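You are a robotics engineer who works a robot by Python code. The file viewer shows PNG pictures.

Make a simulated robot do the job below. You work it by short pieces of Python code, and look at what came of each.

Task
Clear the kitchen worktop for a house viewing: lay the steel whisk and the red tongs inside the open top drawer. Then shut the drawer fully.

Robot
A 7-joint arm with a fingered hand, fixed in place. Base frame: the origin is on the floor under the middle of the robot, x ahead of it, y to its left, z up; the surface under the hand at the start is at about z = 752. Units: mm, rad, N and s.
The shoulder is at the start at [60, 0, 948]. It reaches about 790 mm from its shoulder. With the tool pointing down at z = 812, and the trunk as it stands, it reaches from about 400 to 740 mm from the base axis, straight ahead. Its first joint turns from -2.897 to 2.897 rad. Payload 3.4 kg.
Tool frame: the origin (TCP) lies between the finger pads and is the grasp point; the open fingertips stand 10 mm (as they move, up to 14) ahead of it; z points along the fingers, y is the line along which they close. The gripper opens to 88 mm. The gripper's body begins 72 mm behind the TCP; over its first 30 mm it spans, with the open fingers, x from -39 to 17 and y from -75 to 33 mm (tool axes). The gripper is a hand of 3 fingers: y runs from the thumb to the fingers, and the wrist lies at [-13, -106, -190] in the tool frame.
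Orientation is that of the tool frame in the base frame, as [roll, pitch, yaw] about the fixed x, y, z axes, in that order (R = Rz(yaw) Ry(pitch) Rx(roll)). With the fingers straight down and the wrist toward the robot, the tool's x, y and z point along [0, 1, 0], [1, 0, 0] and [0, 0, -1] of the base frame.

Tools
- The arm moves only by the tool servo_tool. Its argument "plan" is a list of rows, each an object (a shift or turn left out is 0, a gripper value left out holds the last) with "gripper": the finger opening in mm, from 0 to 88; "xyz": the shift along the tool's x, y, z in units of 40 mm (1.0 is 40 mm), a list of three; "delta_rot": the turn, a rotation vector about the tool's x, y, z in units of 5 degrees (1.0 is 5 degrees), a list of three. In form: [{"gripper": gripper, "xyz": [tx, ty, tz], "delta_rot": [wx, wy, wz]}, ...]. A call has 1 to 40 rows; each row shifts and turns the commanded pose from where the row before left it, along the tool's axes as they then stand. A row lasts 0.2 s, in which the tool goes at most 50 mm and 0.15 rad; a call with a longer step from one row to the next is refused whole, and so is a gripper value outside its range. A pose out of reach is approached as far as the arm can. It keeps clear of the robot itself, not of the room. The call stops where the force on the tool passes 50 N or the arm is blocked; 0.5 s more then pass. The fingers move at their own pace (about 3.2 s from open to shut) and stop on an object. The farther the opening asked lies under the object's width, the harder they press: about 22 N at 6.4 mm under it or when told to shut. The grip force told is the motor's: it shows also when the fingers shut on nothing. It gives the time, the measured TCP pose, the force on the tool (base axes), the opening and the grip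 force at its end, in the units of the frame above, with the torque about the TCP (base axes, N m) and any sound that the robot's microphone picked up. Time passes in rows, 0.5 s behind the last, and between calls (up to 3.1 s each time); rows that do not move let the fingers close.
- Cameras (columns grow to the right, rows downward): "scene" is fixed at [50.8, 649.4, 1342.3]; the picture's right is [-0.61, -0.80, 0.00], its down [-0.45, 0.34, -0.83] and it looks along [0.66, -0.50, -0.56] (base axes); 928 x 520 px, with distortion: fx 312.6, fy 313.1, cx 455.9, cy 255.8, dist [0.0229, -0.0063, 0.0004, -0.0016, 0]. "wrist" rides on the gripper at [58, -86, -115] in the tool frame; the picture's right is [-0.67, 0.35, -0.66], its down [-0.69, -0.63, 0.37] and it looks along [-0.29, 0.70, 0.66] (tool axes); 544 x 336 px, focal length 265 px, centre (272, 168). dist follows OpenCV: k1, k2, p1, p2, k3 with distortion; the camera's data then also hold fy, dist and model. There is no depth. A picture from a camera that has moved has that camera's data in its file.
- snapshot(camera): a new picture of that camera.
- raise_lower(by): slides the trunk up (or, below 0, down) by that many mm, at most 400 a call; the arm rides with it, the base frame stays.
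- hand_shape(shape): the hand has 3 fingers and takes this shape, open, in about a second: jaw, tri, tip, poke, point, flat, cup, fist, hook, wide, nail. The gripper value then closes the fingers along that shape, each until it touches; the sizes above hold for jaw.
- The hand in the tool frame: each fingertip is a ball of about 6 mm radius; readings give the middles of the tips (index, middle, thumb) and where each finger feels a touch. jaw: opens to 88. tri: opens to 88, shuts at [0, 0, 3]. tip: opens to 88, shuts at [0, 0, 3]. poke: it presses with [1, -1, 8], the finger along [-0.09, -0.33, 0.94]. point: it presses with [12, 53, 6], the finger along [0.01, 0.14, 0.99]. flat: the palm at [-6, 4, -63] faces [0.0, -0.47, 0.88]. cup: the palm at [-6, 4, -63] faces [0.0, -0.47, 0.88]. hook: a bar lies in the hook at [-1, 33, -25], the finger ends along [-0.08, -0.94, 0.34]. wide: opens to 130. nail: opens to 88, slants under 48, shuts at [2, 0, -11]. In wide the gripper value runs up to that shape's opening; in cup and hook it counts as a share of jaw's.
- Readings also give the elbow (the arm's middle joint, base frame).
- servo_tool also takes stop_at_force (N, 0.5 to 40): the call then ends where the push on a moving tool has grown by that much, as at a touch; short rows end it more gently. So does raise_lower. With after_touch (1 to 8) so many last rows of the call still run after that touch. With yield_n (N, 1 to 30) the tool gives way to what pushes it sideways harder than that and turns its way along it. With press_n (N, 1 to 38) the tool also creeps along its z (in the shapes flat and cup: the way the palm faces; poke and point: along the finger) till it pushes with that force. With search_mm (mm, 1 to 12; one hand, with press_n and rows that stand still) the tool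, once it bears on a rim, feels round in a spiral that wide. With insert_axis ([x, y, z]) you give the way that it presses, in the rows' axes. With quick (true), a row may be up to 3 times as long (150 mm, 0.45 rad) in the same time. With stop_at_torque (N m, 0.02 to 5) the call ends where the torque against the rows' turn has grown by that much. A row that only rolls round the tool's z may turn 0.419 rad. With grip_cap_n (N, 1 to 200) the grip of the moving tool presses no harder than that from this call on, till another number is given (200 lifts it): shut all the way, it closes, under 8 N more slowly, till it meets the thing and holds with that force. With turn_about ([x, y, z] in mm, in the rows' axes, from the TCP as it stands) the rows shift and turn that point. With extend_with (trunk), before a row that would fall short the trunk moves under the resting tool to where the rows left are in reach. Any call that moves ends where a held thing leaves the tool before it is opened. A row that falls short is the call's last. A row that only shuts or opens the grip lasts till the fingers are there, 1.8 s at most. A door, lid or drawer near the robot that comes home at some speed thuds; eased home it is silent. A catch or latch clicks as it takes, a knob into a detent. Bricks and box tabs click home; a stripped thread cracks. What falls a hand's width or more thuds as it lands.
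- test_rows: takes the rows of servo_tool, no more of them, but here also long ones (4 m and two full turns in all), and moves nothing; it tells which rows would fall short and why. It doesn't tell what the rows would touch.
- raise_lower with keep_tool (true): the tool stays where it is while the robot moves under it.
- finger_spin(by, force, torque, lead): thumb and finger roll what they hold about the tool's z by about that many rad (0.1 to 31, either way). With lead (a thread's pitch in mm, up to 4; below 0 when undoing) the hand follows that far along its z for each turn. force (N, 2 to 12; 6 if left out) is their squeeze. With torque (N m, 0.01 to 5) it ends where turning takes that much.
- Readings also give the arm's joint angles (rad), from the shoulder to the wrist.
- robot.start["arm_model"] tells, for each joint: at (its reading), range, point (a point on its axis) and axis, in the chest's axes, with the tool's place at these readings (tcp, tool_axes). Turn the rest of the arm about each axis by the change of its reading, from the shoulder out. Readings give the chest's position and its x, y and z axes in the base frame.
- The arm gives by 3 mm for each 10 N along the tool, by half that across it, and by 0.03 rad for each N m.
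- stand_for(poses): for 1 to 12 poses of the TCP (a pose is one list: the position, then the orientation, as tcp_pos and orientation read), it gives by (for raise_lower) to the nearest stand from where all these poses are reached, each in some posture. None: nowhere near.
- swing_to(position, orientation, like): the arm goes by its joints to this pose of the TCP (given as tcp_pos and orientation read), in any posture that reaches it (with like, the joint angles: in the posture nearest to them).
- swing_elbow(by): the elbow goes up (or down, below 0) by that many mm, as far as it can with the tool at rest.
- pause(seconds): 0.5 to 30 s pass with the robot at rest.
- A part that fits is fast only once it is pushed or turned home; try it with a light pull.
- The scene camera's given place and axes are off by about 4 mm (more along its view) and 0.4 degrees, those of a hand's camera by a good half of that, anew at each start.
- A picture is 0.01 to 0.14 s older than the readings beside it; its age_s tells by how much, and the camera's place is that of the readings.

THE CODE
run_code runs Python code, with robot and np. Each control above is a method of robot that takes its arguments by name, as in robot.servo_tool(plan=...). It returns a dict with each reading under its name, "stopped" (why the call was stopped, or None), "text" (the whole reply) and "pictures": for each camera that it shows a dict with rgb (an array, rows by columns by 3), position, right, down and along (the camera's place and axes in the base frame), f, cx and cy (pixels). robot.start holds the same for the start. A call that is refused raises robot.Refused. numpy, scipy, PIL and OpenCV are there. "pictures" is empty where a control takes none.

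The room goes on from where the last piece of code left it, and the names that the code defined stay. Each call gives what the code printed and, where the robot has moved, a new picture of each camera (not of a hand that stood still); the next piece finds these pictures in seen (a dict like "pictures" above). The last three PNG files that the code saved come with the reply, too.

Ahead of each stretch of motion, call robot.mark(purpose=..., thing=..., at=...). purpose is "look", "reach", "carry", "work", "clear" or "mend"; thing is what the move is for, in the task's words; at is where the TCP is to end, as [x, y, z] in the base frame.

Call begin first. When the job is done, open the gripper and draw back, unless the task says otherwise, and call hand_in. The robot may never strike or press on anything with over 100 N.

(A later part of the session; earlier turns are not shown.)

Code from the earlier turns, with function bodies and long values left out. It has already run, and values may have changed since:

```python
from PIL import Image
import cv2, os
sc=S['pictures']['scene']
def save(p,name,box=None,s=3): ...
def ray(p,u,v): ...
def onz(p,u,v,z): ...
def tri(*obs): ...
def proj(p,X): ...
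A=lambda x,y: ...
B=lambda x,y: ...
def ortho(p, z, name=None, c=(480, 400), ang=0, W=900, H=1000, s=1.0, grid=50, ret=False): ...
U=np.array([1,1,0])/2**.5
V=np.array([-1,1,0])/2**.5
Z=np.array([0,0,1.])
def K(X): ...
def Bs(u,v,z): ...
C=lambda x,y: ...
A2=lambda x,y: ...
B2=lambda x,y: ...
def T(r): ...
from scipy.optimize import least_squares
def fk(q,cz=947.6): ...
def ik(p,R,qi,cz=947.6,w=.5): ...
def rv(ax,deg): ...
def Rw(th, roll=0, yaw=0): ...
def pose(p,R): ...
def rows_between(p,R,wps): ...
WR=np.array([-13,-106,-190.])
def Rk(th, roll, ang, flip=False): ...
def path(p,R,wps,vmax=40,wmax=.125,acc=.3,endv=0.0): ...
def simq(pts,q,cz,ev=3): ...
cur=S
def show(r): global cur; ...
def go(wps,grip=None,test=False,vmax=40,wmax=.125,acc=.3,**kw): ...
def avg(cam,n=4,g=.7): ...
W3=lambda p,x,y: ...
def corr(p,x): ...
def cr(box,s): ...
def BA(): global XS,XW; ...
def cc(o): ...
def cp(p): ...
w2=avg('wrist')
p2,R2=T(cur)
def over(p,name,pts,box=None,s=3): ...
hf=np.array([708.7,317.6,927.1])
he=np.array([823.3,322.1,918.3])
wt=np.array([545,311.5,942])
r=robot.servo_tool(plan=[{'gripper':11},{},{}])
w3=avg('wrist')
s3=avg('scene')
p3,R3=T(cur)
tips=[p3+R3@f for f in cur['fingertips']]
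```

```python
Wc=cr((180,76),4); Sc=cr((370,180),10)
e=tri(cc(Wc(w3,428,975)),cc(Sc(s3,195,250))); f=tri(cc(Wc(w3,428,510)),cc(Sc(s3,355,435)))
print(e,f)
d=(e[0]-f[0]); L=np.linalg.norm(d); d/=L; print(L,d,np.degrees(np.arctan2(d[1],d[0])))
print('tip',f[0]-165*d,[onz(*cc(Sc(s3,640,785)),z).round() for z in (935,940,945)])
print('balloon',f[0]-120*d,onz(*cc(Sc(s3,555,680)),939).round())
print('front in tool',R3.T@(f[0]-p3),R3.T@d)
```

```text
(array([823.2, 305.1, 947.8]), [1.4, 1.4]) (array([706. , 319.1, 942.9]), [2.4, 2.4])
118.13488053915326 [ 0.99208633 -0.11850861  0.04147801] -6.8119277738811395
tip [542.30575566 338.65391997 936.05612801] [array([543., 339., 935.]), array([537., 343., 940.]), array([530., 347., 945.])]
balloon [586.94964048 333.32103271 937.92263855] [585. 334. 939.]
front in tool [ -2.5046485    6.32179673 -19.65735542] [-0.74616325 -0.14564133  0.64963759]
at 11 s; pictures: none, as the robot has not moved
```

```python
bc=np.array([586,333.3,0])
wps=[]
for t in (.33,.66,1):
    a=-7.6+t*(-44+7.6); rad=133.4-4*t
    p=bc+np.array([rad*np.cos(np.radians(a)),rad*np.sin(np.radians(a)),926.8])
    R=Rk(45-35*t,9*(1-t),2-46*t); wps.append((p,R)); print(p.round(),K(p),np.linalg.norm(p+R@WR-np.array([60.8,1,1058.5])))
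robot.mark(purpose='mend',thing='steel whisk',at=list(map(float,wps[-1][0])))
r=go(wps,vmax=12,wmax=.09)
```

```text
[710. 289. 927.] [ 706.7 -298.   926.8] 563.5754404878616
[697. 265. 927.] [ 680.3 -305.9  926.8] 564.6401566557237
[679. 243. 927.] [ 652.3 -308.1  926.8] 562.8725985273306
15 rows: every row is in reach
fingertips at the last pose, as now bent (base frame): [[681.0, 252.0, 925.0], [693.0, 245.0, 927.0], [675.0, 241.0, 928.0]]
time: 14.4
tcp_pos: [679.5, 243.1, 928.1]
orientation: [-3.14, 0.168, 2.375]
wrist_force: [-0.1, 0.2, 0.1]
ft_torque: [0.0, -0.02, 0.04]
width: 7.0
gripper_force: 0.0
shape: jaw
fingertips: [[4.8, 8.9, 3.8], [-9.4, 9.9, 2.6], [1.5, -11.2, 3.2]]
touch: [-, [-9.7, 6.5, -1.2], [-0.6, -8.8, -8.1]]
joint angles: [-0.436, 1.143, -0.328, 0.621, 0.593, 0.792, -0.756]
elbow: [291.3, 95.8, 1136.5]
joints allow a turn about the tool's z of: [1.047, 0.0]
trunk travel left (down, up): [-531.0, 59.0]
chest position: [0.3, 1.8, 1058.3]
chest axes: [[1.0, 0.0, -0.0003], [0.0, 1.0, -0.001], [0.0003, 0.001, 1.0]]
K [ 652.4 -308.6  928.1]
at 14 s; pictures: scene, wrist
```

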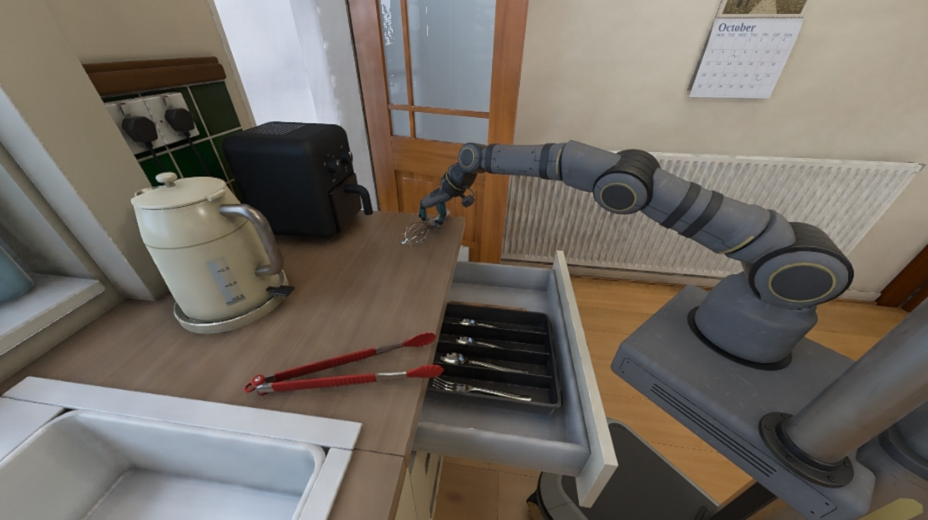

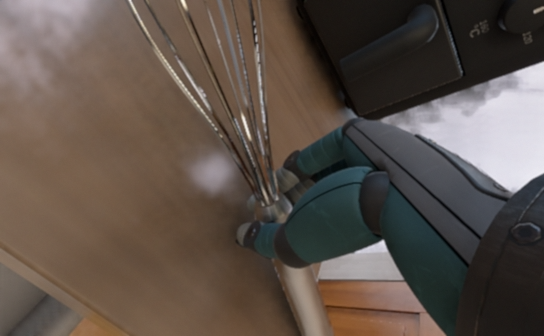

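```python
r=robot.servo_tool(plan=[{'gripper':32},{}]); show(r)
w4=avg('wrist'); s4=avg('scene'); p4,R4=T(cur)
tips=[p4+R4@f for f in cur['fingertips']]; print(np.round(tips,1))
over(w4,'a.png',tips,(160,76,380,336),4); over(s4,'b.png',tips,(380,180,480,260),10)
```

```text
time: 15.9
tcp_pos: [679.5, 243.2, 928.4]
orientation: [-3.14, 0.172, 2.375]
wrist_force: [-0.1, -0.5, 0.0]
mean force: [-0.01, 0.15, -0.29]
ft_torque: [0.02, 0.0, -0.03]
width: 32.9
gripper_force: 0.0
shape: jaw
fingertips: [[5.1, 22.0, 2.5], [-8.9, 22.1, 3.0], [0.5, -23.9, 2.2]]
joint angles: [-0.435, 1.143, -0.328, 0.62, 0.593, 0.792, -0.756]
elbow: [291.3, 95.8, 1136.5]
joints allow a turn about the tool's z of: [1.047, 0.0]
trunk travel left (down, up): [-531.0, 59.0]
chest position: [0.2, 1.8, 1058.3]
chest axes: [[1.0, 0.0, -0.0002], [0.0, 1.0, -0.001], [0.0002, 0.001, 1.0]]
K [ 652.4 -308.5  928.4]
[[691.5 262.2 925. ]
 [701.5 252.7 926.9]
 [662.8 226.1 926.2]]
at 16 s; pictures: scene, wrist, a.png, b.png
```

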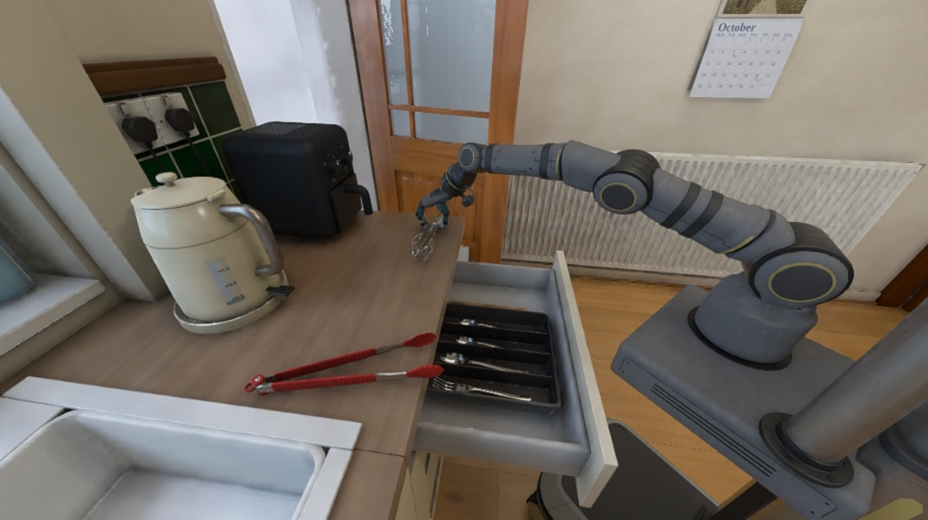

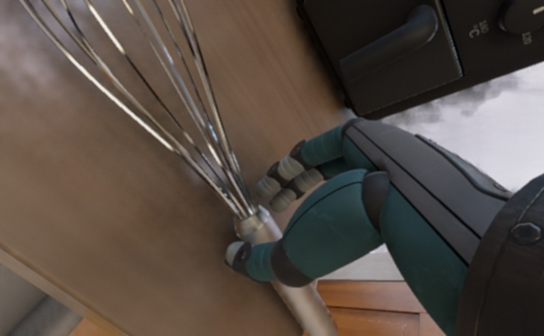

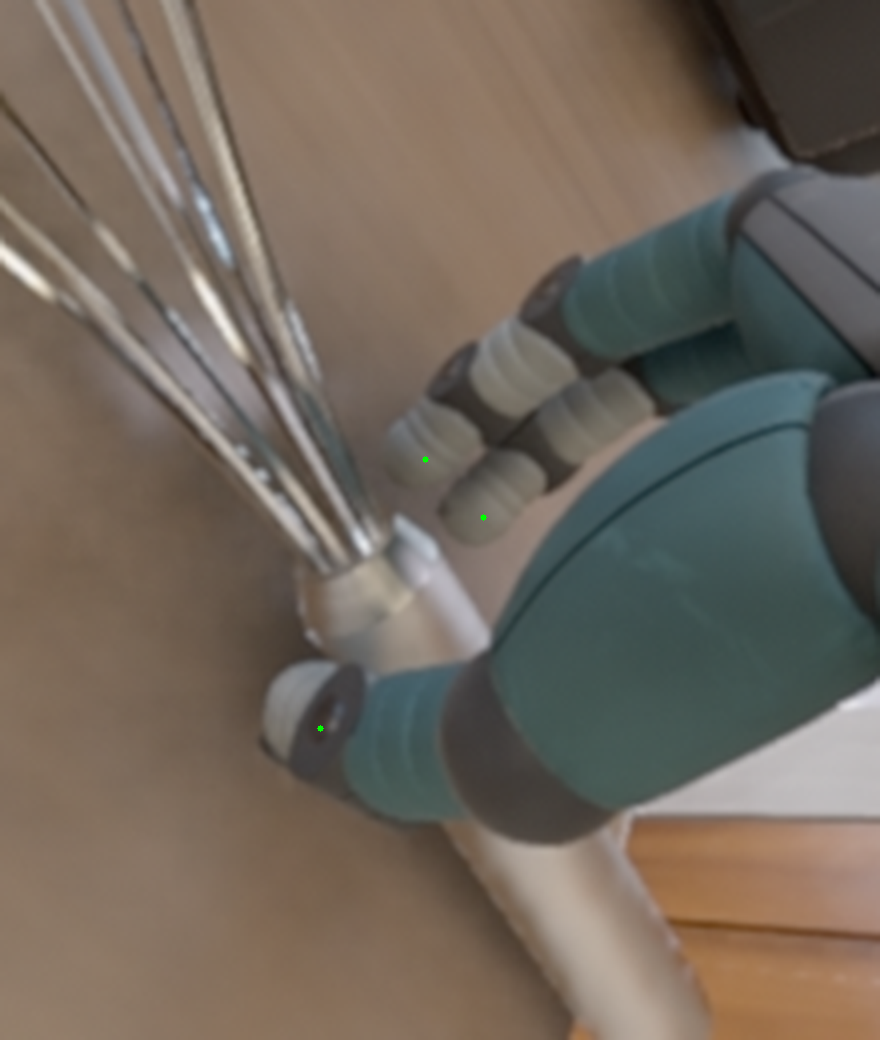

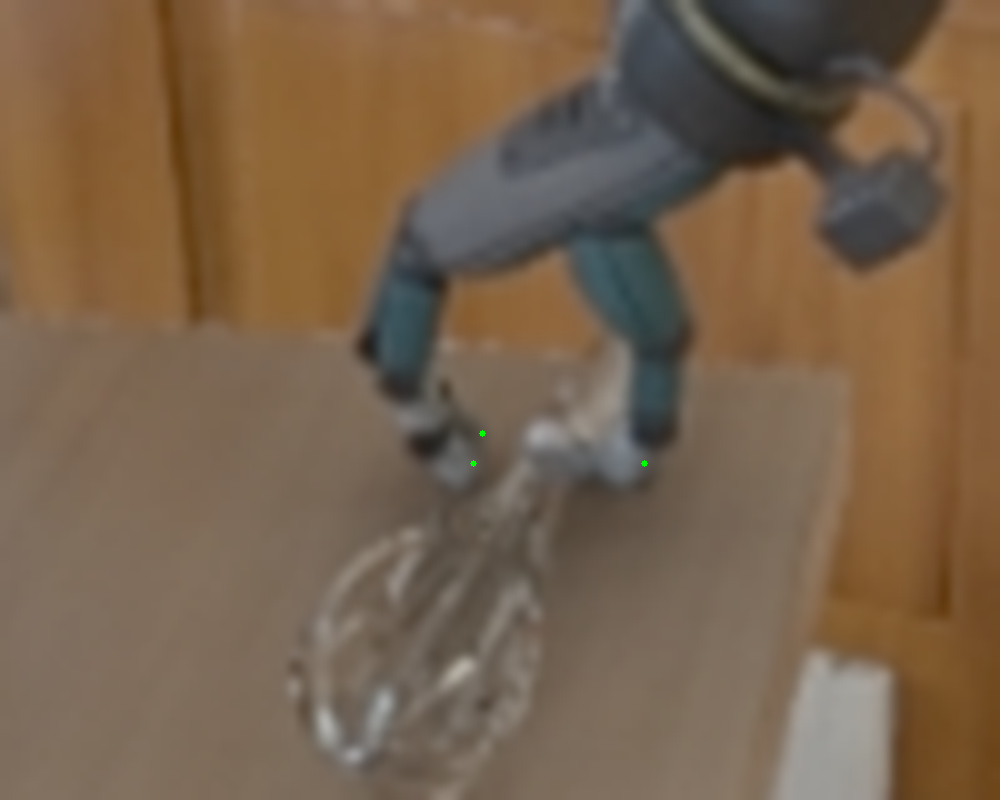

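```python
Wc=cr((160,76),4); Sc=cr((380,180),10)
for n,o,z in [('front',Wc(w4,348,545),927),('mid',Wc(w4,540,850),922.5),('end',Wc(w4,648,1020),920),('wires',Wc(w4,100,110),932),('tipS',Sc(s4,350,745),942),('frontS',Sc(s4,545,455),927),('balS',Sc(s4,425,645),938)]:
    X=onz(*cc(o),z); print(n,X.round(1),K(X),(R4.T@(X-p4)).round(1))
print([K(t) for t in tips])
```

```text
front [670.5 249.1 927. ] [ 650.3 -298.   927. ] [10.6 -2.  -0.4]
mid [710.4 200.2 922.5] [ 643.9 -360.8  922.5] [-50.3  -9.6  14.7]
end [737.6 166.2 920. ] [ 639.1 -404.   920. ] [-92.4 -15.1  24.6]
wires [632.1 301.  932. ] [ 659.8 -234.1  932. ] [ 72.5   8.8 -16.3]
tipS [572.5 370.1 942. ] [ 666.5 -143.2  942. ] [160.3  17.1 -41.7]
frontS [680.8 245.9 927. ] [ 655.3 -307.5  927. ] [1.2 2.9 1.2]
balS [603.7 331.2 938. ] [ 661.  -192.7  938. ] [112.3  10.7 -29.3]
[array([ 674.4, -303.5,  925. ]), array([ 674.7, -317.4,  926.9]), array([ 628.5, -308.8,  926.2])]
at 16 s; pictures: none, as the robot has not moved
```

```python
pg=Bs(648.8,-317.5,928.2); Rgw=Rk(5,0,-50.5)
robot.mark(purpose='mend',thing='steel whisk',at=list(map(float,pg)))
r=go([(pg,Rgw)],vmax=8,wmax=.07,acc=.6)
r=robot.servo_tool(plan=[{'gripper':12},{},{}],grip_cap_n=14); show(r)
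```

```text
4 rows: every row is in reach
fingertips at the last pose, as now bent (base frame): [[697.0, 253.0, 924.0], [706.0, 242.0, 925.0], [665.0, 221.0, 925.0]]
time: 17.1
tcp_pos: [682.8, 235.6, 927.8]
orientation: [-3.141, 0.091, 2.262]
wrist_force: [0.6, 0.2, -0.4]
ft_torque: [-0.03, -0.02, -0.03]
width: 32.9
gripper_force: 0.0
shape: jaw
fingertips: [[5.1, 22.0, 2.5], [-8.9, 22.1, 3.0], [0.5, -23.9, 2.2]]
joint angles: [-0.41, 1.175, -0.347, 0.56, 0.604, 0.833, -0.621]
elbow: [295.0, 89.9, 1130.1]
joints allow a turn about the tool's z of: [0.873, 0.0]
trunk travel left (down, up): [-531.0, 59.0]
chest position: [0.2, 1.8, 1058.3]
chest axes: [[1.0, 0.0, -0.0002], [0.0, 1.0, -0.0009], [0.0002, 0.0009, 1.0]]
K [ 649.4 -316.2  927.8]
time: 18.5
tcp_pos: [682.9, 235.6, 927.4]
orientation: [-3.141, 0.093, 2.262]
wrist_force: [-0.5, 0.0, 0.6]
mean force: [0.01, -0.15, 0.06]
ft_torque: [0.01, -0.01, 0.01]
width: 16.5
gripper_force: 13.6
shape: jaw
fingertips: [[4.7, 13.5, 3.5], [-8.1, 15.0, 2.5], [-0.3, -13.1, 2.7]]
touch: [[4.4, 10.2, 3.2], [-9.3, 10.6, 1.4], [-0.4, -9.5, 1.6]]
joint angles: [-0.41, 1.176, -0.347, 0.56, 0.604, 0.831, -0.621]
elbow: [295.0, 89.9, 1130.1]
joints allow a turn about the tool's z of: [0.873, 0.0]
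trunk travel left (down, up): [-531.0, 59.0]
chest position: [0.3, 1.8, 1058.3]
chest axes: [[1.0, 0.0, -0.0003], [0.0, 1.0, -0.001], [0.0003, 0.001, 1.0]]
K [ 649.5 -316.3  927.4]
at 19 s; pictures: scene, wrist
```

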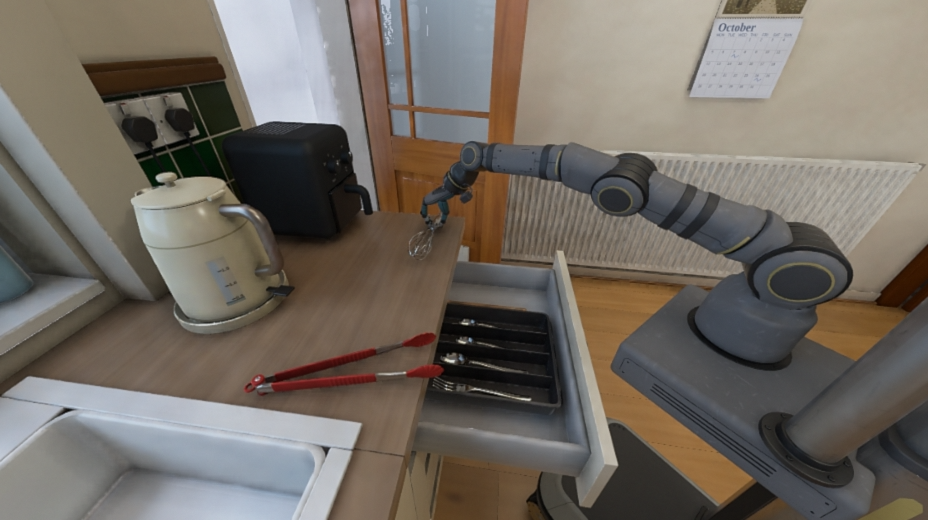

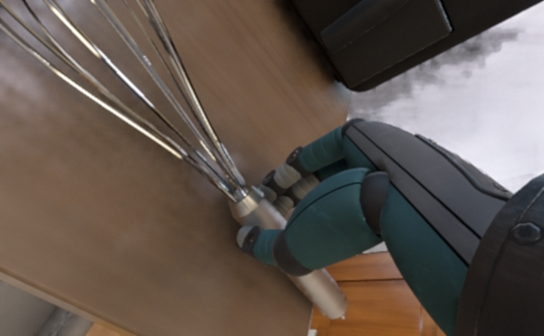

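```python
w5=avg('wrist'); p5,R5=T(cur)
robot.mark(purpose='carry',thing='steel whisk',at=list(map(float,Bs(535,120,772))))
r=go([(Bs(647,-312,950),Rgw),(Bs(630,-270,990),Rk(5,0,-44))],vmax=22)
w6=avg('wrist'); s6=avg('scene'); p6,R6=T(cur)
save(w6,'a.png',None,3); save(s6,'b.png',(380,160,480,260),10)
```

```text
8 rows: every row is in reach
fingertips at the last pose, as now bent (base frame): [[643.0, 267.0, 987.0], [654.0, 258.0, 988.0], [628.0, 245.0, 988.0]]
time: 20.6
tcp_pos: [638.2, 254.2, 990.5]
orientation: [3.137, 0.081, 2.37]
wrist_force: [-0.6, -0.5, -0.8]
ft_torque: [0.04, 0.02, -0.02]
width: 16.5
gripper_force: 14.3
shape: jaw
fingertips: [[4.7, 13.5, 3.5], [-8.1, 15.0, 2.5], [-0.3, -13.1, 2.7]]
touch: [[4.0, 9.5, 3.3], [-9.2, 11.6, 1.8], [-0.2, -8.5, 1.6]]
joint angles: [-0.511, 0.88, -0.356, 0.897, 0.649, 0.836, -0.766]
elbow: [257.9, 98.5, 1200.8]
joints allow a turn about the tool's z of: [1.222, -0.349]
trunk travel left (down, up): [-531.0, 59.0]
chest position: [0.1, 1.8, 1058.3]
chest axes: [[1.0, 0.0, -0.0001], [0.0, 1.0, -0.001], [0.0001, 0.001, 1.0]]
K [ 631.  -271.5  990.5]
at 21 s; pictures: scene, wrist, a.png, b.png
```

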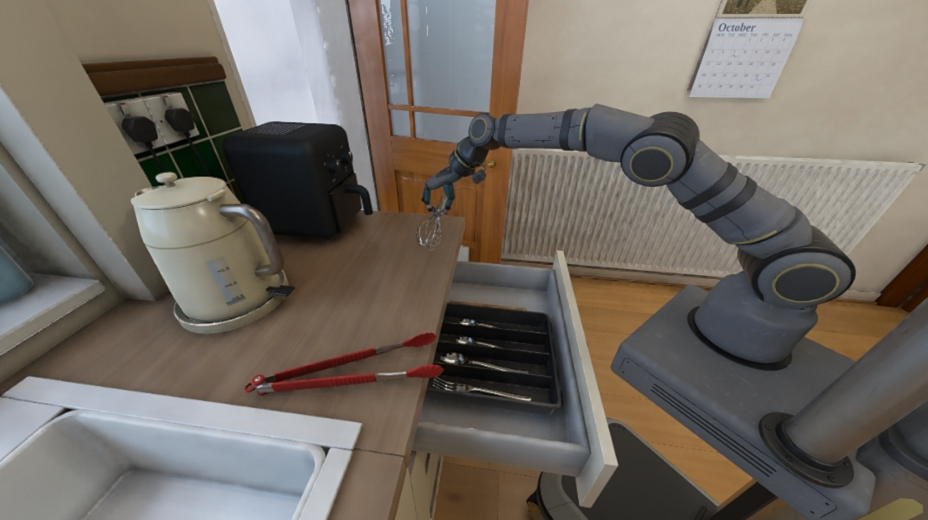

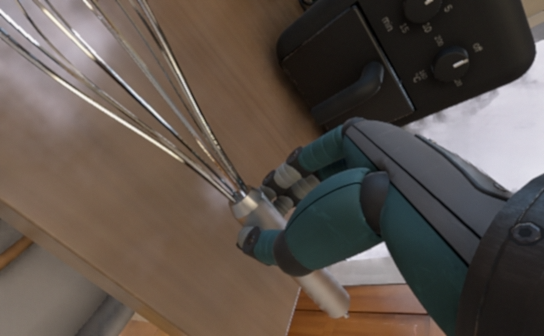

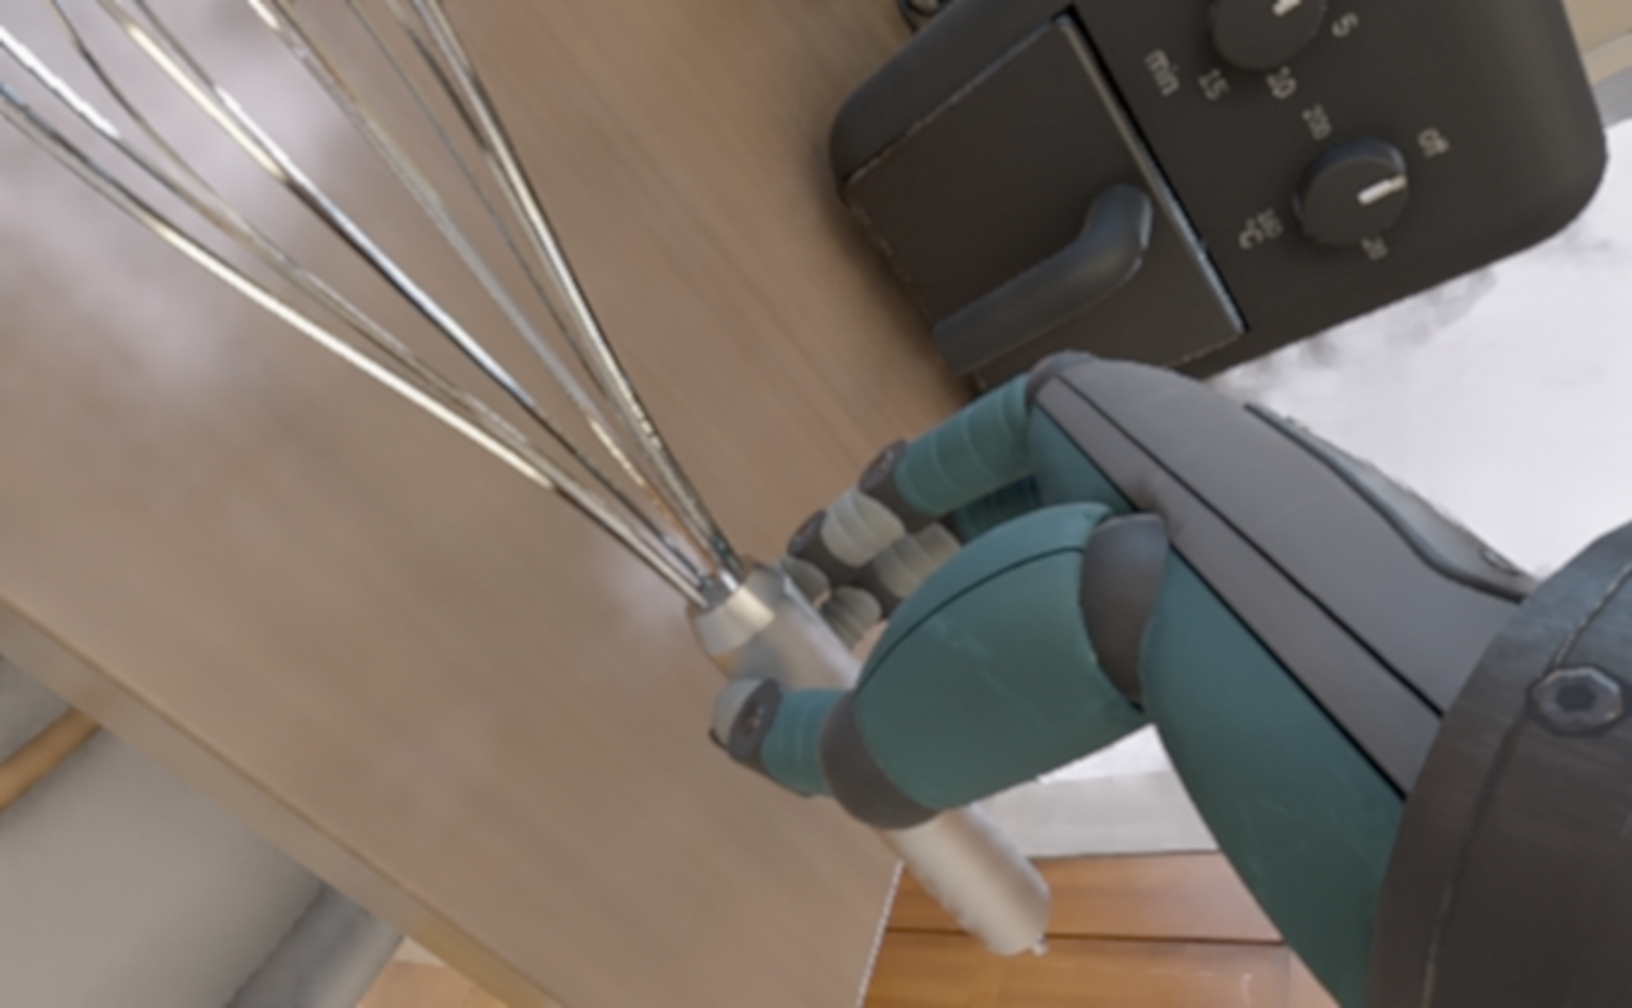

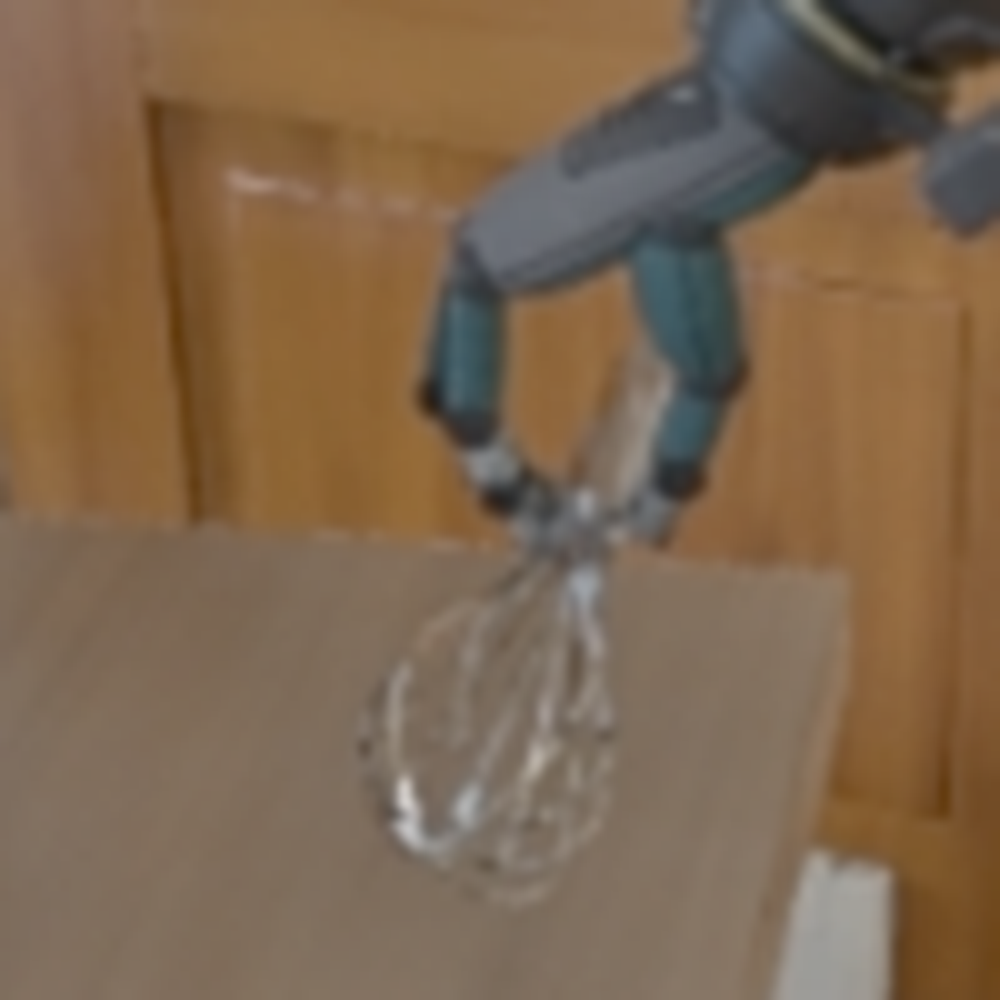

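```python
def fitwhisk(p,R,endW,frontW,axW,tipS,w,s):
    def pts(x):
        d=np.array([1,x[0],x[1]]); d/=np.linalg.norm(d); o=np.array([0,x[3],x[4]])
        return o+d*(x[2]-114),o+d*x[2],o+d*(x[2]+165),o+d*x[5],d
    def f(x):
        e,fr,t,m,d=pts(x); g=lambda c,X,o:proj(cp(c),p+R@X)[0]-o[1:]
        return np.r_[g(w,e,endW),g(w,fr,frontW),g(w,m,axW)*.5,g(s,t,tipS)*2,(x[3]-.7)*2,(x[4]-2)*1]
    r=least_squares(f,[0,-.1,18,.7,2,80]); print(r.x.round(3),r.fun.round(1)); return pts(r.x)
We,Wf,Wt,_,Wd=fitwhisk(p6,R6,W3(w6,1025,932),W3(w6,722,590),W3(w6,335,160),cr((380,160),10)(s6,460,845),w6,s6)
print(We.round(),Wf.round(),Wt.round(),[K(p6+R6@x) for x in (We,Wf,Wt)])
D=cr((390,235),4)
for n,o,zs in [('Lwall inner top a',D(sc,130,745),(827,835)),('Lwall inner top b',D(sc,700,828),(827,835)),('Lwall outer top b',D(sc,700,858),(827,835)),('Lwall outer bottom',D(sc,700,957),(740,)),('tray L rim outer',D(sc,400,655),(795,802)),('tray L bottom',D(sc,600,718),(752,)),('tray R rim',D(sc,400,290),(795,802)),('tray R rim w',B(448,620),(795,802)),('Rwall floor',D(sc,450,205),(752,)),('Rwall floor w',B(600,600),(752,)),('R floor front corner',D(sc,625,222),(752,)),('front floor',D(sc,708,780),(752,)),('panel inner top',D(sc,860,918),(866,872)),('panel outer top',D(sc,912,922),(866,872)),('wt edge',A(556,800),(910,)),('wood',B(485,580),(765,)),('wood head L',B(436,405),(760,)),('wood head R',B(495,410),(760,))]:
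    print(n,[K(onz(*cc(o),z)) for z in zs])
```

```text
[-5.0000e-03 -1.5400e-01  1.9331e+01 -2.3000e-01 -8.7500e-01  1.0860e+02] [-2.3 -2.5  1.9  2.1  0.6 -0.5 -1.4  2.4 -1.9 -2.9]
[-94.   0.  14.] [19. -0. -4.] [182.  -1. -29.] [array([ 632.6, -365.9,  984.6]), array([ 630.4, -252.2,  992.8]), array([ 627.2,  -87.6, 1004.5])]
Lwall inner top a [array([584.2, 160.8, 827. ]), array([582.8, 164.8, 835. ])]
Lwall inner top b [array([358.6, 160. , 827. ]), array([360.7, 164.1, 835. ])]
Lwall outer top b [array([360.1, 171.1, 827. ]), array([362.3, 174.9, 835. ])]
Lwall outer bottom [array([342.8, 168.1, 740. ])]
tray L rim outer [array([476.1,  86.9, 795. ]), array([476.3,  91.2, 802. ])]
tray L bottom [array([378.5,  78.3, 752. ])]
tray R rim [array([ 488.4, -152.2,  795. ]), array([ 488.5, -144.8,  802. ])]
tray R rim w [array([ 457.5, -152.1,  795. ]), array([ 455.7, -149.6,  802. ])]
Rwall floor [array([ 456.4, -290.6,  752. ])]
Rwall floor w [array([ 478.1, -289.7,  752. ])]
R floor front corner [array([ 332.1, -290.3,  752. ])]
front floor [array([331.9, 100.2, 752. ])]
panel inner top [array([319.5, 201.2, 866. ]), array([321.8, 204. , 872. ])]
panel outer top [array([302.4, 199.9, 866. ]), array([304.9, 202.7, 872. ])]
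wt edge [array([580.9, 248.4, 910. ])]
wood [array([ 493.9, -191.7,  765. ])]
wood head L [array([ 638.7, -170.7,  760. ])]
wood head R [array([ 640.7, -216.9,  760. ])]
at 21 s; pictures: none, as the robot has not moved
```

```python
TG={}
for n,p,z in [('ring',(55,425),926),('hinge',(137,352),940),('ftip',(1205,98),927),('ntip',(1253,298),927),('fneck',(1005,145),927),('nneck',(1030,328),927),('fge',(843,187),927),('nge',(843,346),927),('fgs',(242,345),927),('ngs',(226,404),927)]:
    TG[n]=K(onz(*cc(C(*p)),z))
print(TG)
MK=np.array([U,V,Z])
def caps(a,b,ra,rb=None,n=6):
    rb=ra if rb is None else rb
    return [(*(np.array(a)*(1-t)+np.array(b)*t),ra*(1-t)+rb*t) for t in np.linspace(0,1,n)]
def hand(w):
    t=(w-16)/72; H={}
    f=[]
    for xk,xt in((11,5),(-15,-9)):
        k=(xk,26,-69);pp=((xk+xt)/2,29+16*t,-30-8*t);dp=(xt,21+29*t,-11-5*t);tp=(xt,14+36*t,3)
        f+=caps(k,pp,8.5,8)+caps(pp,dp,8,7,3)+caps(dp,tp,7,6,3)
    H['fing']=f
    m=(3,-29-13*t,-42);d=(0,-21-27*t,-12-3*t)
    H['thumb']=caps((6,-22,-78),m,14,9)+caps(m,d,8,7)+caps(d,(0,-13-37*t,2),7,6,3)
    H['palm']=caps((8,20,-73),(2,-45,-108),13)+caps((-14,20,-73),(-25,-45,-108),13)
    H['wrist']=caps((-13,-60,-128),(-13,-85,-162),34,34,3)+[(-13,-106,-190,46)]
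    H['cam']=caps((60,-91,-120),(67,-108,-136),16,16,3)
    return {k:np.array(v,float) for k,v in H.items()}
BOX={'top':(582,1200,-398,900,872,910),'rail':(600,1200,-398,900,845,872),'panel':(302,320,-328,201,720,869),'fwall':(320,332,-300,172,740,828),'Lwall':(320,800,160,172,740,828),'Rwall':(320,800,-302,-290,740,828),'tray':(345,700,-152,87,752,796),'spoon':(394,700,-198,-185,752,768),'spoonhead':(600,700,-217,-168,752,768)}
TONG=np.array(caps(TG['ntip']+[15,4,0],TG['nneck'],17,10,4)+caps(TG['ftip']+[15,6,0],TG['fneck'],17,10,4)+caps(TG['nneck'],TG['hinge'],11,14,12)+caps(TG['fneck'],TG['hinge'],11,14,12))
def clear(p,R,parts,extra=None,k=4):
    out=[]
    for n,s in parts.items():
        X=(p+s[:,:3]@R.T)@MK.T
        for b,B_ in BOX.items():
            lo=np.array(B_[0::2]);hi=np.array(B_[1::2]); d=np.linalg.norm(np.maximum(0,np.maximum(lo-X,X-hi)),axis=1)-s[:,3]; out.append((round(float(d.min())),n,b))
        if extra is not None:
            d=np.linalg.norm(X[:,None]-extra[None,:,:3],axis=2)-s[:,3:4]-extra[None,:,3]; out.append((round(float(d.min())),n,'x'))
    return sorted(out)[:k]
def whisk(slope):
    d=np.array([np.cos(slope),0,-np.sin(slope)]); o=np.array([0,0,1.])
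    return {'handle':np.array(caps(o-90*d,o+15*d,11,10,10)),'balloon':np.array(caps(o+25*d,o+125*d,7,29,8)+caps(o+135*d,o+158*d,30,26,3))}
PH={**hand(16),**whisk(np.radians(7.5))}
Rp=lambda phi,ang=45,roll=0: Rk(7.5-phi,roll,ang)
wa=[(Bs(520,-60,985),Rp(8,0)),(Bs(440,95,950),Rp(19,40)),(Bs(440,120,895),Rp(22))]
wb=[(Bs(480,120,858),Rp(22)),(Bs(505,120,825),Rp(16)),(Bs(523,120,800),Rp(7)),(Bs(525,120,778),Rp(2))]
for w in path(p6,R6,wa,vmax=38): print(K(w[0]),clear(w[0],w[1],PH,TONG,3))
print()
for w in path(*wa[-1],wb,vmax=14): print(K(w[0]),clear(w[0],w[1],PH,TONG,6))
_=go(wa,test=True,vmax=38)
```

```text
{'ring': array([826.6, 203. , 926. ]), 'hinge': array([809.3, 190.8, 940. ]), 'ftip': array([577.4,  69.2, 927. ]), 'ntip': array([552.8, 131. , 927. ]), 'fneck': array([628.4,  93.1, 927. ]), 'nneck': array([606.2, 147.3, 927. ]), 'fge': array([667.2, 112.8, 927. ]), 'nge': array([650.4, 158.5, 927. ]), 'fgs': array([795.7, 178.2, 927. ]), 'ngs': array([789.7, 193.2, 927. ])}
[ 627.8 -265.4  990.5] [(56, 'balloon', 'top'), (64, 'handle', 'top'), (71, 'fing', 'top')]
[ 619.6 -249.8  990.4] [(57, 'balloon', 'top'), (63, 'handle', 'top'), (71, 'fing', 'top')]
[ 606.3 -224.6  990.2] [(58, 'balloon', 'top'), (63, 'handle', 'top'), (71, 'fing', 'top')]
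[ 589.2 -192.2  989.7] [(61, 'handle', 'top'), (63, 'balloon', 'top'), (71, 'fing', 'top')]
[ 572.  -159.4  989. ] [(59, 'handle', 'top'), (70, 'fing', 'top'), (74, 'thumb', 'top')]
[ 554.8 -126.6  987.9] [(57, 'handle', 'top'), (70, 'fing', 'top'), (79, 'thumb', 'top')]
[538.  -94.5 986.6] [(54, 'handle', 'top'), (73, 'fing', 'top'), (86, 'thumb', 'top')]
[521.8 -63.5 985.2] [(51, 'handle', 'top'), (78, 'fing', 'top'), (90, 'handle', 'rail')]
[505.8 -34.6 983.3] [(47, 'handle', 'top'), (87, 'fing', 'top'), (88, 'handle', 'rail')]
[489.6  -8.2 980.5] [(45, 'handle', 'top'), (87, 'handle', 'rail'), (96, 'fing', 'top')]
[474.   16.9 976.6] [(44, 'handle', 'top'), (80, 'handle', 'x'), (86, 'handle', 'rail')]
[459.5  41.4 971.3] [(44, 'handle', 'top'), (54, 'handle', 'x'), (85, 'handle', 'rail')]
[447.1  66.2 963.7] [(39, 'handle', 'x'), (47, 'handle', 'top'), (84, 'handle', 'rail')]
[440.1  91.5 952.1] [(40, 'handle', 'x'), (48, 'handle', 'top'), (79, 'handle', 'rail')]
[440.  107.6 930.7] [(33, 'handle', 'x'), (47, 'handle', 'top'), (69, 'handle', 'rail')]
[440.  114.5 911.7] [(41, 'handle', 'x'), (47, 'handle', 'top'), (58, 'balloon', 'panel')]
[440.  118.4 899.8] [(45, 'handle', 'Lwall'), (47, 'balloon', 'panel'), (48, 'handle', 'top')]
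[440. 120. 895.] [(40, 'handle', 'Lwall'), (43, 'balloon', 'panel'), (49, 'handle', 'top')]

[441.9 120.  893.5] [(40, 'handle', 'Lwall'), (42, 'balloon', 'panel'), (47, 'handle', 'top'), (54, 'handle', 'x'), (60, 'fing', 'Lwall'), (60, 'handle', 'tray')]
[446.8 120.  889.6] [(37, 'handle', 'Lwall'), (38, 'balloon', 'panel'), (44, 'handle', 'top'), (55, 'handle', 'x'), (56, 'fing', 'Lwall'), (57, 'handle', 'tray')]
[454.7 120.  883.1] [(34, 'balloon', 'panel'), (34, 'handle', 'Lwall'), (39, 'handle', 'top'), (50, 'fing', 'Lwall'), (51, 'handle', 'rail'), (51, 'handle', 'tray')]
[464.4 120.  874.1] [(28, 'balloon', 'panel'), (31, 'handle', 'Lwall'), (36, 'handle', 'top'), (41, 'palm', 'x'), (42, 'handle', 'rail'), (43, 'fing', 'Lwall')]
[474.  120.  864.5] [(23, 'balloon', 'panel'), (29, 'handle', 'Lwall'), (30, 'palm', 'x'), (34, 'handle', 'rail'), (35, 'fing', 'Lwall'), (36, 'handle', 'tray')]
[483.  120.  854.5] [(19, 'balloon', 'panel'), (20, 'palm', 'x'), (28, 'fing', 'Lwall'), (29, 'handle', 'Lwall'), (30, 'fing', 'x'), (30, 'handle', 'tray')]
[491.4 120.  843.9] [(11, 'balloon', 'panel'), (14, 'palm', 'x'), (22, 'fing', 'Lwall'), (22, 'wrist', 'x'), (25, 'handle', 'tray'), (26, 'fing', 'x')]
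[499.3 120.  832.9] [(5, 'balloon', 'panel'), (12, 'palm', 'x'), (15, 'wrist', 'x'), (17, 'fing', 'Lwall'), (23, 'handle', 'tray'), (26, 'fing', 'x')]
[507.3 120.  822.1] [(9, 'balloon', 'panel'), (10, 'wrist', 'x'), (12, 'fing', 'Lwall'), (13, 'palm', 'x'), (15, 'balloon', 'fwall'), (19, 'balloon', 'Lwall')]
[516.4 120.  812.1] [(7, 'balloon', 'fwall'), (7, 'wrist', 'x'), (8, 'fing', 'Lwall'), (11, 'balloon', 'Lwall'), (15, 'balloon', 'panel'), (15, 'palm', 'x')]
[522.7 120.  801.2] [(3, 'fing', 'Lwall'), (8, 'balloon', 'fwall'), (8, 'wrist', 'x'), (9, 'balloon', 'tray'), (10, 'balloon', 'Lwall'), (13, 'thumb', 'tray')]
[524.2 120.  791.4] [(3, 'balloon', 'tray'), (3, 'fing', 'Lwall'), (7, 'thumb', 'tray'), (9, 'balloon', 'fwall'), (10, 'balloon', 'Lwall'), (12, 'wrist', 'x')]
[524.8 120.  784.2] [(3, 'balloon', 'tray'), (3, 'fing', 'Lwall'), (5, 'thumb', 'tray'), (9, 'balloon', 'fwall'), (10, 'balloon', 'Lwall'), (16, 'wrist', 'x')]
[525.  120.  779.8] [(3, 'balloon', 'tray'), (3, 'fing', 'Lwall'), (3, 'thumb', 'tray'), (9, 'balloon', 'fwall'), (10, 'balloon', 'Lwall'), (18, 'palm', 'Lwall')]
[525. 120. 778.] [(3, 'balloon', 'tray'), (3, 'fing', 'Lwall'), (3, 'thumb', 'tray'), (9, 'balloon', 'fwall'), (10, 'balloon', 'Lwall'), (17, 'palm', 'Lwall')]
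18 rows: every row is in reach
fingertips at the last pose, as now bent (base frame): [[211.0, 401.0, 893.0], [220.0, 412.0, 889.0], [234.0, 386.0, 893.0]]
at 21 s; pictures: scene, wrist
```

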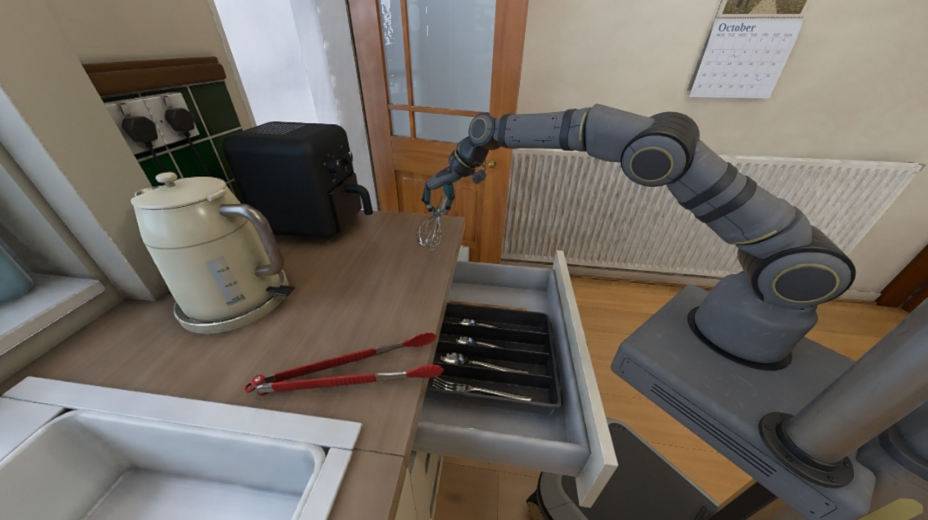

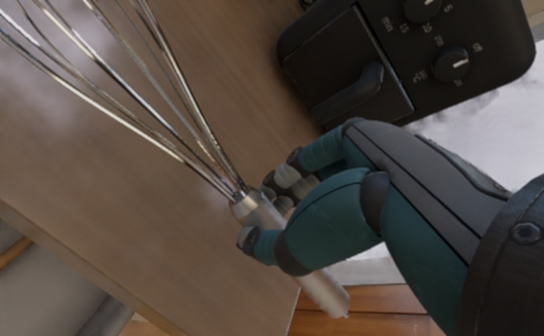

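```python
r=go(wa,vmax=34,wmax=.11)
w7=avg('wrist'); s7=avg('scene'); p7,R7=T(cur)
ax=[p7+R7@x for x in (We,Wf,Wt)]
edges=[Bs(u,160,828) for u in range(340,620,30)]+[Bs(u,87,795) for u in range(350,620,30)]+[Bs(582,v,910) for v in range(-50,260,30)]+[Bs(320,v,868) for v in range(-50,210,30)]+[Bs(*TG[k]) for k in TG]
over(w7,'a.png',ax+edges); over(s7,'b.png',ax+edges,(390,290,680,520),5)
```

```text
20 rows: every row is in reach
fingertips at the last pose, as now bent (base frame): [[211.0, 401.0, 893.0], [220.0, 412.0, 890.0], [234.0, 386.0, 893.0]]
time: 25.0
tcp_pos: [224.7, 394.7, 896.3]
orientation: [-3.138, -0.254, -2.358]
wrist_force: [0.7, -0.1, -0.1]
ft_torque: [0.02, -0.01, 0.0]
width: 15.4
gripper_force: 13.0
shape: jaw
fingertips: [[5.2, 13.4, 3.2], [-8.1, 15.0, 2.5], [-1.0, -13.0, 1.7]]
touch: [[5.1, 9.0, 1.9], [-9.9, 10.7, 3.6], [0.0, -9.6, 2.2]]
joint angles: [-0.761, 0.693, 0.197, 1.541, 0.607, 1.14, -1.672]
elbow: [193.6, 137.4, 1239.6]
joints allow a turn about the tool's z of: [1.92, -1.222]
trunk travel left (down, up): [-531.0, 59.0]
chest position: [-0.4, 2.2, 1058.4]
chest axes: [[1.0, 0.0, 0.0003], [0.0, 1.0, -0.0013], [-0.0003, 0.0013, 1.0]]
K [438.  120.2 896.3]
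at 25 s; pictures: scene, wrist, a.png, b.png
```

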